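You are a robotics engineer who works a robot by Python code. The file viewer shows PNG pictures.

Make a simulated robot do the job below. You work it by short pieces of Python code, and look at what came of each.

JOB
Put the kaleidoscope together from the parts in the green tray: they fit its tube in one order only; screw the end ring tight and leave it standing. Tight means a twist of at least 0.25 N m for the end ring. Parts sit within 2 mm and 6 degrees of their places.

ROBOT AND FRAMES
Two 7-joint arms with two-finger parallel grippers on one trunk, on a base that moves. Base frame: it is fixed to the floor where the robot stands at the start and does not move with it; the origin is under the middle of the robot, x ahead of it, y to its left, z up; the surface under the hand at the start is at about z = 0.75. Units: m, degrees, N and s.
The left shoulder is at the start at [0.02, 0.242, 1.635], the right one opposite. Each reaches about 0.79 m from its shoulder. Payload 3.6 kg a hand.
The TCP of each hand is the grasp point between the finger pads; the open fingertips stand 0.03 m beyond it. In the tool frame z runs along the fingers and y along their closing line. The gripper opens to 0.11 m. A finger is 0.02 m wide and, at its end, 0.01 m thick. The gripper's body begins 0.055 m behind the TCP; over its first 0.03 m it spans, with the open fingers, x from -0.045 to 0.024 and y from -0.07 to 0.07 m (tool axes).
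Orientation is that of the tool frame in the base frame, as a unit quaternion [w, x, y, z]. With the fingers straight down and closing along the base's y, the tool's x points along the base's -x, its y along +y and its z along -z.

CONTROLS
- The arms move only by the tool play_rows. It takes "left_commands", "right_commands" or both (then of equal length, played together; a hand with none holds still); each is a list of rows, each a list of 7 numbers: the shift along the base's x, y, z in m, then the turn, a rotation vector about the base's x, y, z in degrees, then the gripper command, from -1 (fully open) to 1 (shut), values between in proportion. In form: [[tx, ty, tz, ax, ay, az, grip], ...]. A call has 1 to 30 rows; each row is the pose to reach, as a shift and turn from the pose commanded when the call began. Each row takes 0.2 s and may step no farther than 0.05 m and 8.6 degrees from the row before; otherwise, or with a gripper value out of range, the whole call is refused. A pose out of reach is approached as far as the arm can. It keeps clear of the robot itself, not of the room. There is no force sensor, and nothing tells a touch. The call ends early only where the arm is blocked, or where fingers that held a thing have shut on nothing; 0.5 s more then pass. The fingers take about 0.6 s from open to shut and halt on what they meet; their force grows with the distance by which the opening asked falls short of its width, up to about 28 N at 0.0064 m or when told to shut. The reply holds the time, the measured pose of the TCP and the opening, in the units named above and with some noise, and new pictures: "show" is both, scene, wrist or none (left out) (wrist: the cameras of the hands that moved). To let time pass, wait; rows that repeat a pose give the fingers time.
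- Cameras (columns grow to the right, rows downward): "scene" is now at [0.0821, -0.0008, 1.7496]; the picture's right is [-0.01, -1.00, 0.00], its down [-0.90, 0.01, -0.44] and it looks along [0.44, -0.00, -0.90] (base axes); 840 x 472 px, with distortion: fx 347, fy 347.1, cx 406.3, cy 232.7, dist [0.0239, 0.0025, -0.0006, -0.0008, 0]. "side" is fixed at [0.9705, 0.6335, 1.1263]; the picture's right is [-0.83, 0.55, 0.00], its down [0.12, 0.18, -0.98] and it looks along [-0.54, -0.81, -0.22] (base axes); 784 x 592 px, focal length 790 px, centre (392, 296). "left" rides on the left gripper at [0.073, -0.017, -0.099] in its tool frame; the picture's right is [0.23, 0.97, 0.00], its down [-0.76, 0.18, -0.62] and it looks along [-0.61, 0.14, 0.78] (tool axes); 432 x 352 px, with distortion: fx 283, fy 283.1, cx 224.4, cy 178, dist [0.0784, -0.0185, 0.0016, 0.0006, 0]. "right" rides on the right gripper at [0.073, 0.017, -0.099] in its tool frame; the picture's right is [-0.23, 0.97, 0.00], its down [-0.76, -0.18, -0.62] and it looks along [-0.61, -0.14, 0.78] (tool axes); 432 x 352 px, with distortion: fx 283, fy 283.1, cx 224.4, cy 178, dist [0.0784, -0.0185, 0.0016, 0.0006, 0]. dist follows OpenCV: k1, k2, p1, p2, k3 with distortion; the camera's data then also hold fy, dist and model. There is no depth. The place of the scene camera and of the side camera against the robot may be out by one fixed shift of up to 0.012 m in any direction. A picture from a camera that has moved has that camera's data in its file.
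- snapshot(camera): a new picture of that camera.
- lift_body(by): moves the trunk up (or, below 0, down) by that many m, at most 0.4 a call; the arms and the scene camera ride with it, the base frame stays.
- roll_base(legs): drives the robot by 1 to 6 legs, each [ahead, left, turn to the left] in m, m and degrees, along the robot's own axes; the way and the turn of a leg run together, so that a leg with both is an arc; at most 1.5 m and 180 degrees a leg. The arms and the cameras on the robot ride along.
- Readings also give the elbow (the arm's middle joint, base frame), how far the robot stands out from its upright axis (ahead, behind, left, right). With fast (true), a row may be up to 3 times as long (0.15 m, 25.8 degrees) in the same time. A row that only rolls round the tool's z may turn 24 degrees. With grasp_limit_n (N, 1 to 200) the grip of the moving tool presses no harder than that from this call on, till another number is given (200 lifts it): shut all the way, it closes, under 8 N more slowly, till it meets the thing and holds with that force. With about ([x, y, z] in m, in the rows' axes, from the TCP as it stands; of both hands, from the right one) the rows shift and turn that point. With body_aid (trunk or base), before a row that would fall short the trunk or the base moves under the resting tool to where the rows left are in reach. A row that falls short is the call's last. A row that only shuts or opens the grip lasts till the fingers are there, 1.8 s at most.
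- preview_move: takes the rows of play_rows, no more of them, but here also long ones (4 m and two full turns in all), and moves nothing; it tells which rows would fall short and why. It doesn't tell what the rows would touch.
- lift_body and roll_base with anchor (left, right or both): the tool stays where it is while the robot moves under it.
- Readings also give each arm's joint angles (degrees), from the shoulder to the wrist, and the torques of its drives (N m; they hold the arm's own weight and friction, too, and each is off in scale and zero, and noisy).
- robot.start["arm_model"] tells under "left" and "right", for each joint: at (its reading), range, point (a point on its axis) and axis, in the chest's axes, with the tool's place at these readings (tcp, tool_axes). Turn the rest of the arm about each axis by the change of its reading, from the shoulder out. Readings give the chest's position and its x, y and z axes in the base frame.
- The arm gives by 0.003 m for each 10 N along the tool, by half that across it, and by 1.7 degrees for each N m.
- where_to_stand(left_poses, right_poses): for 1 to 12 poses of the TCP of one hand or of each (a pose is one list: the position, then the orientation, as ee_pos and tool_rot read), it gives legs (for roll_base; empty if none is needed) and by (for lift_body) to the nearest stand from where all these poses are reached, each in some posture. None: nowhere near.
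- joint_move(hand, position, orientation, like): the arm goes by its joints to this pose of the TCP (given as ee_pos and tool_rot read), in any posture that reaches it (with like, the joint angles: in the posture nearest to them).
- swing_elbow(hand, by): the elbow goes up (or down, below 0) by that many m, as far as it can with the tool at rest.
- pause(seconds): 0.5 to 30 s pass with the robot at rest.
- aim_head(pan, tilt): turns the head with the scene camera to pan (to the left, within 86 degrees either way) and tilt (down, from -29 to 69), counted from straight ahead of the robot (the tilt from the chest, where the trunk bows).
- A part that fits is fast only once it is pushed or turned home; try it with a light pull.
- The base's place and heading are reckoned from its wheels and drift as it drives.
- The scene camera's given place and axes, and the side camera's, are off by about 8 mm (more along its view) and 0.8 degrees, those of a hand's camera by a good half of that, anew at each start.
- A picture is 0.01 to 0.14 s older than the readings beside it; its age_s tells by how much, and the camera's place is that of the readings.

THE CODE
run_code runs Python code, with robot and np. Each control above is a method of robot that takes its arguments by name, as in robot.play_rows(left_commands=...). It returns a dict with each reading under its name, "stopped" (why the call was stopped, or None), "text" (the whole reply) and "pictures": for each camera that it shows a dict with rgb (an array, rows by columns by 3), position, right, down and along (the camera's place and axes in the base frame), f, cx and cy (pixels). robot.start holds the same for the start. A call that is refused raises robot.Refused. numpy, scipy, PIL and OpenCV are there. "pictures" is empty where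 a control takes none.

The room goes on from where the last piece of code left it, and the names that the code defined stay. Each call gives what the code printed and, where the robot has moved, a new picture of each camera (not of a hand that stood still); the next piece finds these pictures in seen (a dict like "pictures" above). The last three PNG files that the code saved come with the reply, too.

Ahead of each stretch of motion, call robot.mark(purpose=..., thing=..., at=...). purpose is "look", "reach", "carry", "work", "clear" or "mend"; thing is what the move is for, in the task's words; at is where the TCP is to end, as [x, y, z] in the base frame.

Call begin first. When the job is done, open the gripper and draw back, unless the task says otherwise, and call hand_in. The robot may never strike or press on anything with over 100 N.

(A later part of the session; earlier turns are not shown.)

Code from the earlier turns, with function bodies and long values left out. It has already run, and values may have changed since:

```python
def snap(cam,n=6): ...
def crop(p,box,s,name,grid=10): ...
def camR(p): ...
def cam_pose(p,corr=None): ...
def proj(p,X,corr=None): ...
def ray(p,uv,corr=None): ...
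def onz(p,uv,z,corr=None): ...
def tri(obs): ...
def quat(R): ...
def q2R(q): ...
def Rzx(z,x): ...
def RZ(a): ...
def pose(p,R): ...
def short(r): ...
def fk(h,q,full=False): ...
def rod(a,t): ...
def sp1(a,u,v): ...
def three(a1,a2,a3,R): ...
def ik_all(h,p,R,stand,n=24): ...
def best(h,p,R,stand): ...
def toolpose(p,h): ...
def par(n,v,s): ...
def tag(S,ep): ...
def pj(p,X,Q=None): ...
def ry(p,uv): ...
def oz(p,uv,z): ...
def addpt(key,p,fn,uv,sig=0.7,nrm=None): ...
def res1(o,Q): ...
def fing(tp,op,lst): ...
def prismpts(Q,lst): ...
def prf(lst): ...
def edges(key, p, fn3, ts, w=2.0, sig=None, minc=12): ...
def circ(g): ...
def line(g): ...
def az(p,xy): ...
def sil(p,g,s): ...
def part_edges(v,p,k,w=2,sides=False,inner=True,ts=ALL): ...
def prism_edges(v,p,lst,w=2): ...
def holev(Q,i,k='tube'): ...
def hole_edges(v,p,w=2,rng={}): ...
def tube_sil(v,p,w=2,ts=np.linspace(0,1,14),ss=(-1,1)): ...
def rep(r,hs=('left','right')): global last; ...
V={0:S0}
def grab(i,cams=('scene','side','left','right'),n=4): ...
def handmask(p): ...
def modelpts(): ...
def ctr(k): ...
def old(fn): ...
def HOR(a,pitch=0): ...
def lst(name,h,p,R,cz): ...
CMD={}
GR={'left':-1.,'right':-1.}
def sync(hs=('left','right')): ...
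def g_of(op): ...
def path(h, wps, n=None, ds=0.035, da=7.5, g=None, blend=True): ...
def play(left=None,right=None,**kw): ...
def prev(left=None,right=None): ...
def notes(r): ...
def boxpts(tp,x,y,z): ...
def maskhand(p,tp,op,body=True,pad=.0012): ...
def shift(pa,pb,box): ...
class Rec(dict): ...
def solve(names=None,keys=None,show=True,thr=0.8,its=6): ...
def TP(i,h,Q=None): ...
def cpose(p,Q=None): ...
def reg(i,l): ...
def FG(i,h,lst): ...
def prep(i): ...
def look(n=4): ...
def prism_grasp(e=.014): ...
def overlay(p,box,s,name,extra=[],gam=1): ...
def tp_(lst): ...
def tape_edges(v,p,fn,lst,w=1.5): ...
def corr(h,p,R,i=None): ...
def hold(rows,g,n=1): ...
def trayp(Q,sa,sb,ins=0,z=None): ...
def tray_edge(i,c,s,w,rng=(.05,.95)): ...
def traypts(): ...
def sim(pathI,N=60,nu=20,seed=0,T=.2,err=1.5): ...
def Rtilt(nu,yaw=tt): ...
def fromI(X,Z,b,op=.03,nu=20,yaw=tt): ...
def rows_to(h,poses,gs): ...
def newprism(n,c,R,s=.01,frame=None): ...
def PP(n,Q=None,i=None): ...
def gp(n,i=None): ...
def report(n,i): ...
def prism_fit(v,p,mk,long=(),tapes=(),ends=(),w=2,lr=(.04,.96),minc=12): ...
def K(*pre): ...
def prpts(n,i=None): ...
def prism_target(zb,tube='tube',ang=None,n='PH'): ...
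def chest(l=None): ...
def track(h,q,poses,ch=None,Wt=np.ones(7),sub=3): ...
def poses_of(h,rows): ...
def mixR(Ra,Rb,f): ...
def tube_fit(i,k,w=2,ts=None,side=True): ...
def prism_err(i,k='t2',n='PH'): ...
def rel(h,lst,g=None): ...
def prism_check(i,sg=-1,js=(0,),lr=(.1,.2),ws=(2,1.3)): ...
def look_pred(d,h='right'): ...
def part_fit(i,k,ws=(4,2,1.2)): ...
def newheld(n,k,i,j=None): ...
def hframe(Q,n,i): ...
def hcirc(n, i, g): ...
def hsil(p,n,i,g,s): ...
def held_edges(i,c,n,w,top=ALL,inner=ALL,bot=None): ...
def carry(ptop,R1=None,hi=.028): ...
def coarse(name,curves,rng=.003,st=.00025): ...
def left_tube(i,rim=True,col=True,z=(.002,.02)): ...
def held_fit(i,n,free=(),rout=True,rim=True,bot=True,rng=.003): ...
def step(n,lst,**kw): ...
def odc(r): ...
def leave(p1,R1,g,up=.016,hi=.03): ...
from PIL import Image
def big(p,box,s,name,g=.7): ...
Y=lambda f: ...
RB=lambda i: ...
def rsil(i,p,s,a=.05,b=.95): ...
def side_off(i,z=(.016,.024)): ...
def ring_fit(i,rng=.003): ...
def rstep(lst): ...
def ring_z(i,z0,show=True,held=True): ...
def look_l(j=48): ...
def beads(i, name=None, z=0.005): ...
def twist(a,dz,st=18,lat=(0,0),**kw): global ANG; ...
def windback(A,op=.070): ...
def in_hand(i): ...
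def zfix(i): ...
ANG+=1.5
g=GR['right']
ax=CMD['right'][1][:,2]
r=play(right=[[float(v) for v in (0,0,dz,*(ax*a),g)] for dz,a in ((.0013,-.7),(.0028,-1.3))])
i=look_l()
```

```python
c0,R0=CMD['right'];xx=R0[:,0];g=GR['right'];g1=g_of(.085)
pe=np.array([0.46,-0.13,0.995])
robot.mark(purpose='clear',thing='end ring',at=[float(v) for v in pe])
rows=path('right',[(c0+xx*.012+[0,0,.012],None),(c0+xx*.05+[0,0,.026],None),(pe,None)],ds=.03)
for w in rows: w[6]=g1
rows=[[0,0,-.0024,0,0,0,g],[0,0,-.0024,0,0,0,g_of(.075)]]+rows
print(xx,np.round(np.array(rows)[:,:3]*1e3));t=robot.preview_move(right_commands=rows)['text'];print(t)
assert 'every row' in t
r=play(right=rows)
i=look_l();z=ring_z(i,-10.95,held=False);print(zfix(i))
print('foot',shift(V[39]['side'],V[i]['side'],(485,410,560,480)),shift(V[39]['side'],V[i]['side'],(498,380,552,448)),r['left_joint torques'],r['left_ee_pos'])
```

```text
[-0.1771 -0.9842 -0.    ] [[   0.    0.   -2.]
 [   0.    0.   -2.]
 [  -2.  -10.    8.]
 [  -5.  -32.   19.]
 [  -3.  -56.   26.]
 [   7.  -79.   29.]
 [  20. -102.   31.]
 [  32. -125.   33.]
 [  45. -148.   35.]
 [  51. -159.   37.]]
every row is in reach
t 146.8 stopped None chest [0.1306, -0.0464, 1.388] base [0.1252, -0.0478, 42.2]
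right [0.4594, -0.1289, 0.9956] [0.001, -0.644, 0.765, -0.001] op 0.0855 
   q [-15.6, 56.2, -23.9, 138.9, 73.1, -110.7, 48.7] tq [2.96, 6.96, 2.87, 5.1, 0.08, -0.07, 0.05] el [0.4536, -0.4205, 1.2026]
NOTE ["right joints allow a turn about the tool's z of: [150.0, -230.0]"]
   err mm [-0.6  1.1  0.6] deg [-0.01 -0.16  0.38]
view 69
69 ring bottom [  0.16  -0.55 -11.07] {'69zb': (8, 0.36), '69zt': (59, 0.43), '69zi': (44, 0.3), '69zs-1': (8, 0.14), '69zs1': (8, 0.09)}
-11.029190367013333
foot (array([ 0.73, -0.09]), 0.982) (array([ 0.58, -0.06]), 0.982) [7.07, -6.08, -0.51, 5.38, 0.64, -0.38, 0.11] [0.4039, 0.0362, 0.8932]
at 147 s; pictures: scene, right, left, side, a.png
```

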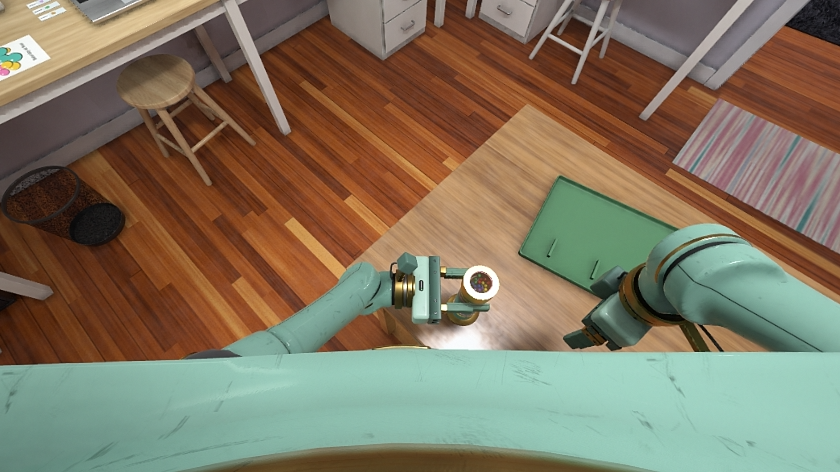

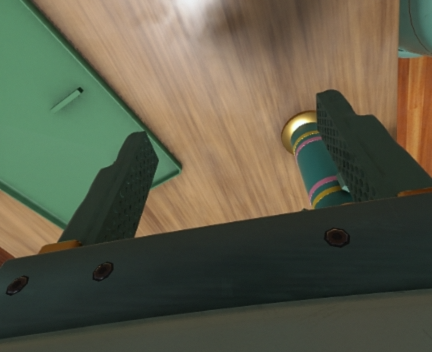

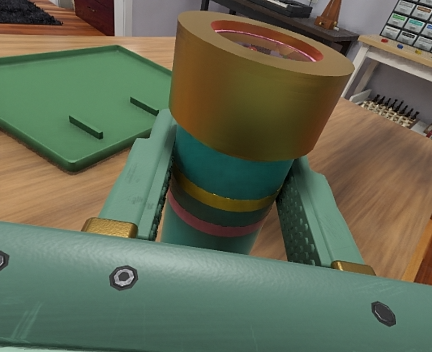

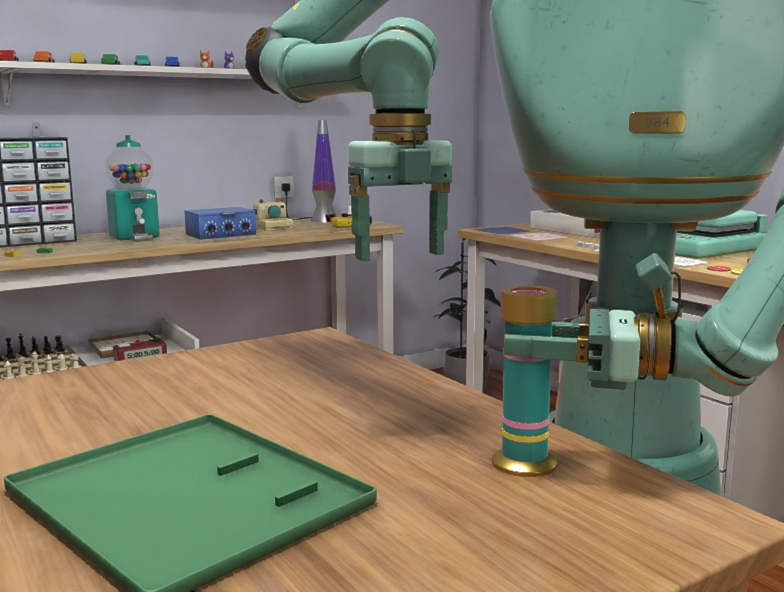

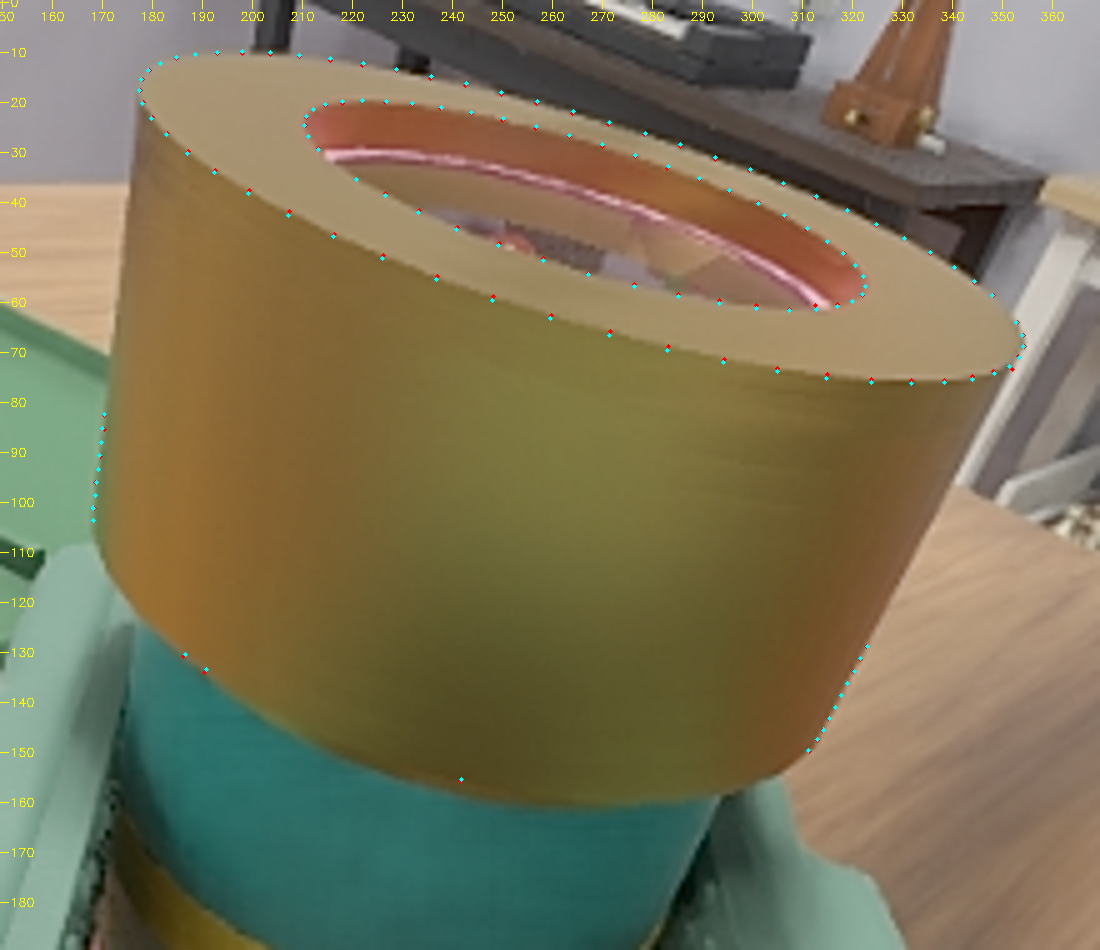

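```python
c0,R0=CMD['left'];zz=R0[:,2];pe=c0-zz*.13+[0,0,.015];g1=g_of(.09)
robot.mark(purpose='clear',thing='kaleidoscope tube',at=[float(v) for v in pe])
rows=path('left',[(c0-zz*.06+[0,0,.001],None),(pe,None)],ds=.028)
for w in rows: w[6]=g1
rows=[[0,0,0,0,0,0,g_of(.054)],[0,0,0,0,0,0,g_of(.075)]]+rows
t=robot.preview_move(left_commands=rows)['text'];print(t)
assert 'every row' in t
r=play(left=rows)
i=look()
print('foot',shift(V[39]['side'],V[i]['side'],(485,410,560,480)),'top',shift(V[69]['side'],V[i]['side'],(498,283,560,320)),'tray',shift(V[0]['side'],V[i]['side'],(300,460,385,560)), 'foot vs start',shift(V[0]['side'],V[i]['side'],(488,440,560,480)))
big(V[i]['side'],(430,260,630,490),5,'a.png',.8)
Image.fromarray(np.hstack([V[0]['side']['rgb'],V[i]['side']['rgb']]).astype(np.uint8)).save('b.png')
big(V[i]['scene'],(430,240,530,340),9,'c.png',1)
```

```text
every row is in reach
t 149.2 stopped None chest [0.1306, -0.0464, 1.3881] base [0.1252, -0.0479, 42.2]
left [0.3175, 0.1364, 0.9077] [0.299, 0.642, -0.298, 0.64] op 0.0901 
   q [5.3, 14.9, -38.0, 63.3, 144.0, -79.2, 77.9] tq [6.97, -0.93, 0.51, 5.61, 0.79, -0.37, 0.14] el [-0.0285, 0.2233, 1.0831]
NOTE ["left joints allow a turn about the tool's z of: [200.0, -100.0]"]
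   err mm [-0.9  3.   0.3] deg [ 0.11  0.04 -0.25]
view 70
foot (array([1.14, 0.11]), 0.953) top (array([-0.03, -0.54]), 0.842) tray (array([-0.25,  0.12]), 0.999) foot vs start (array([ 0.89, -0.29]), 0.99)
at 149 s; pictures: scene, left, side, a.png, b.png, c.png
```

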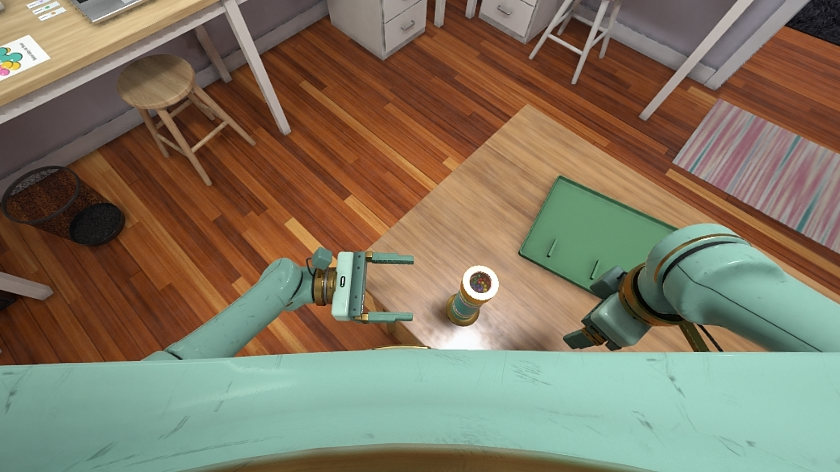

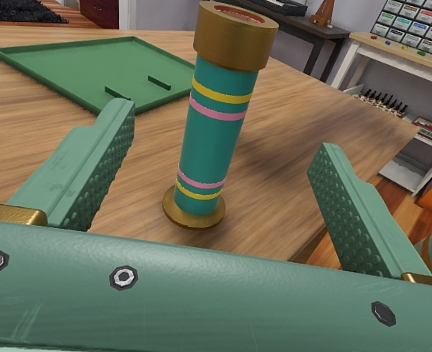

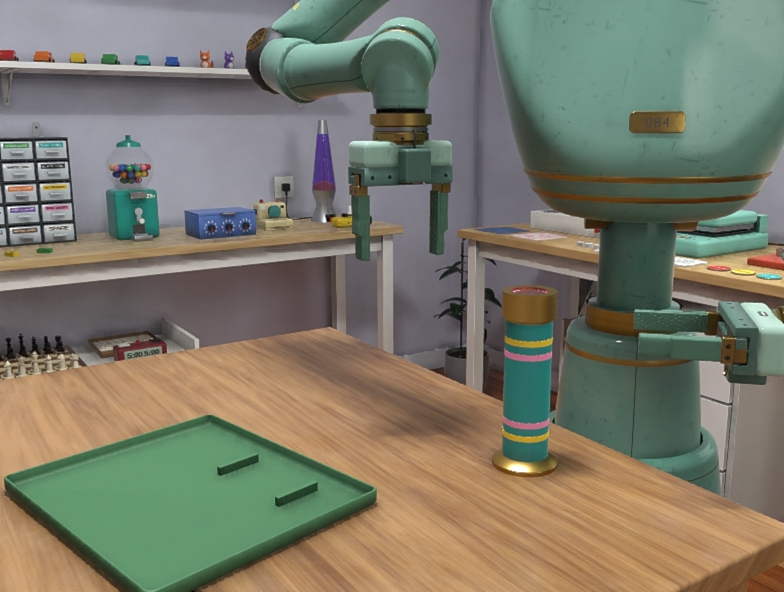

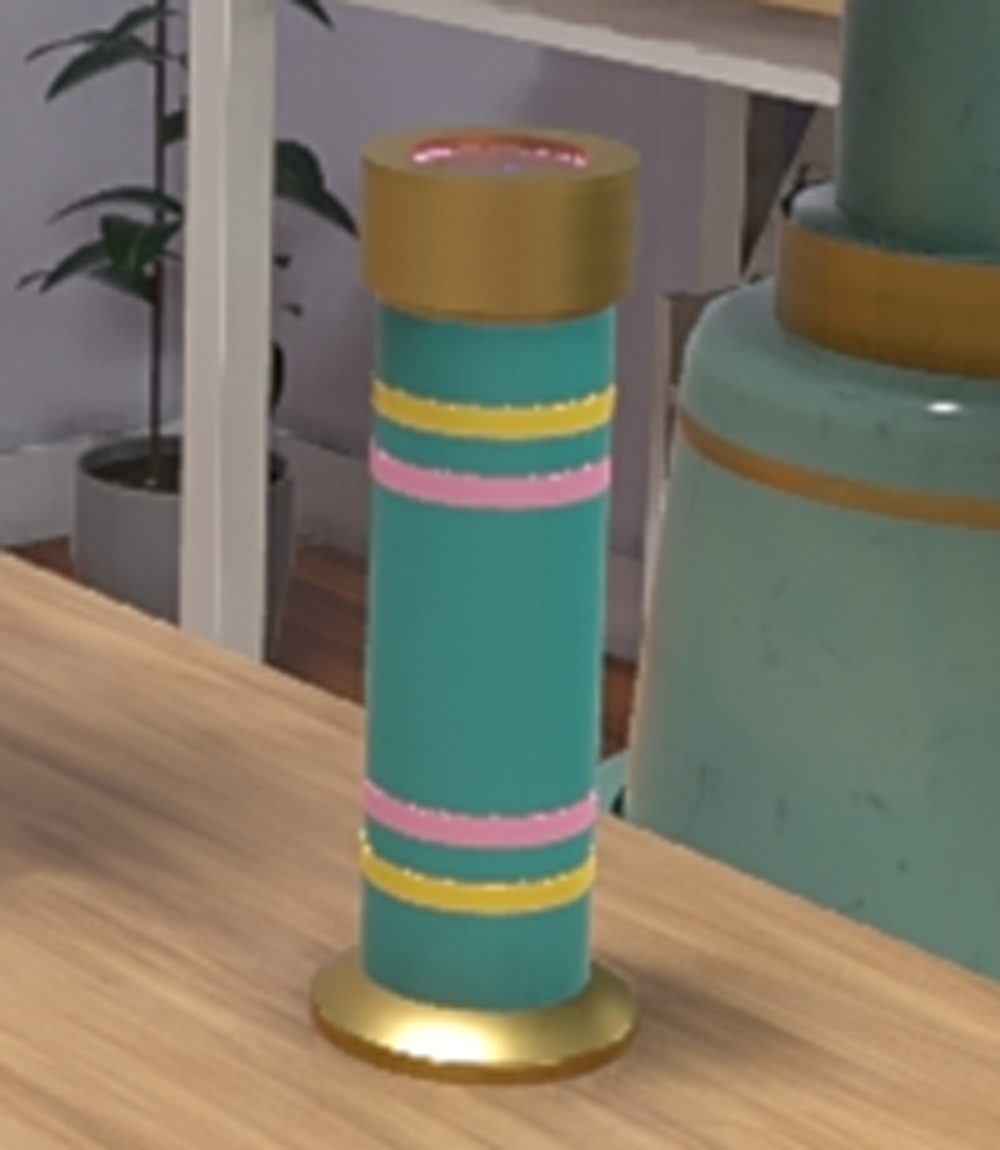

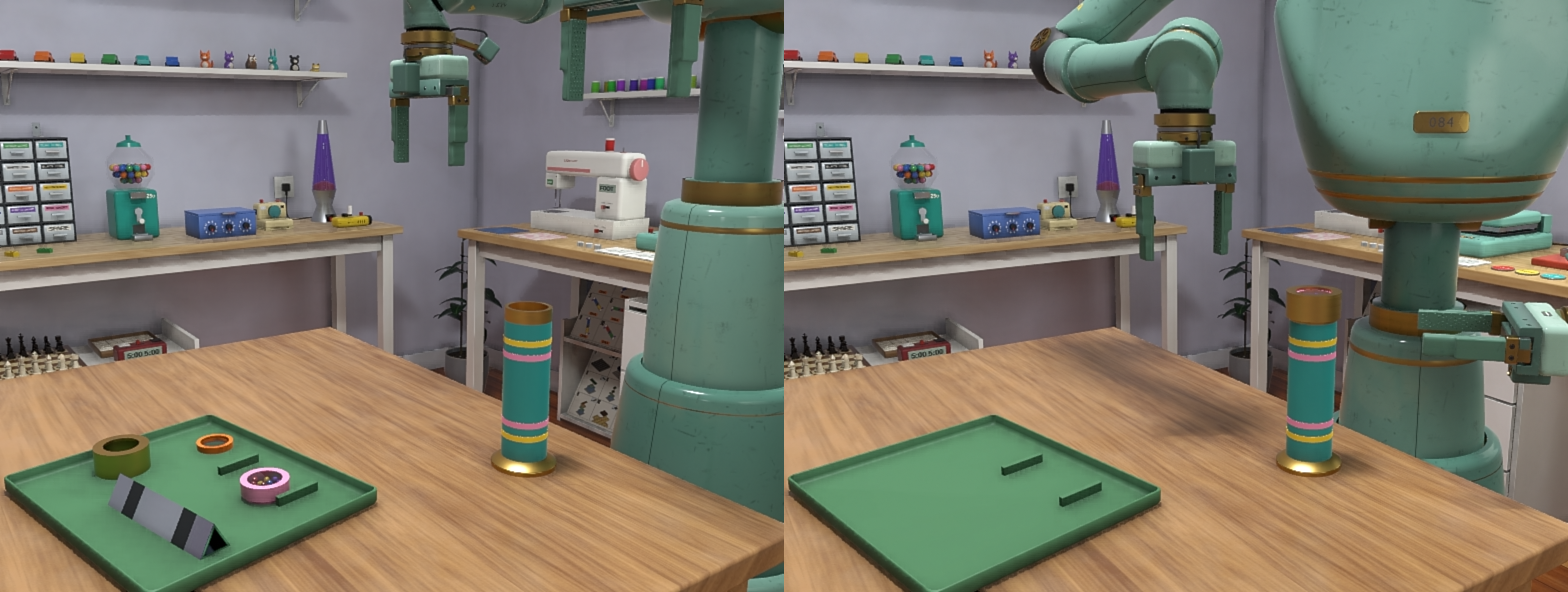

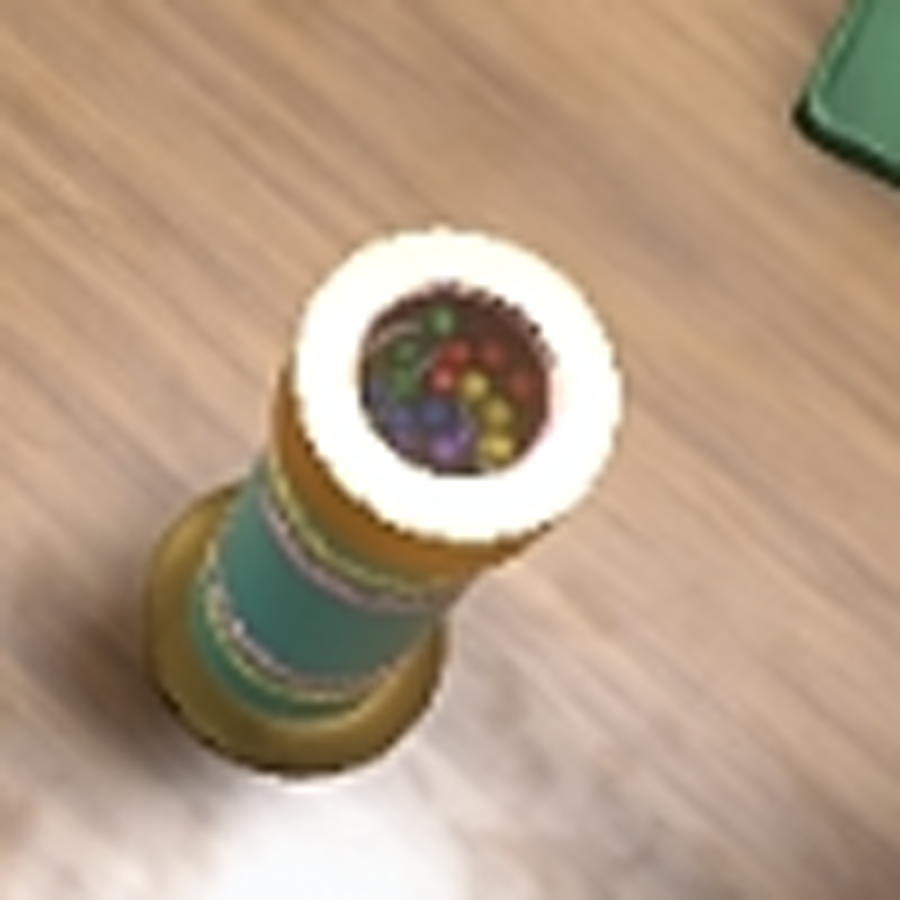

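Request:
hand_in()

```text
Handed in.
```

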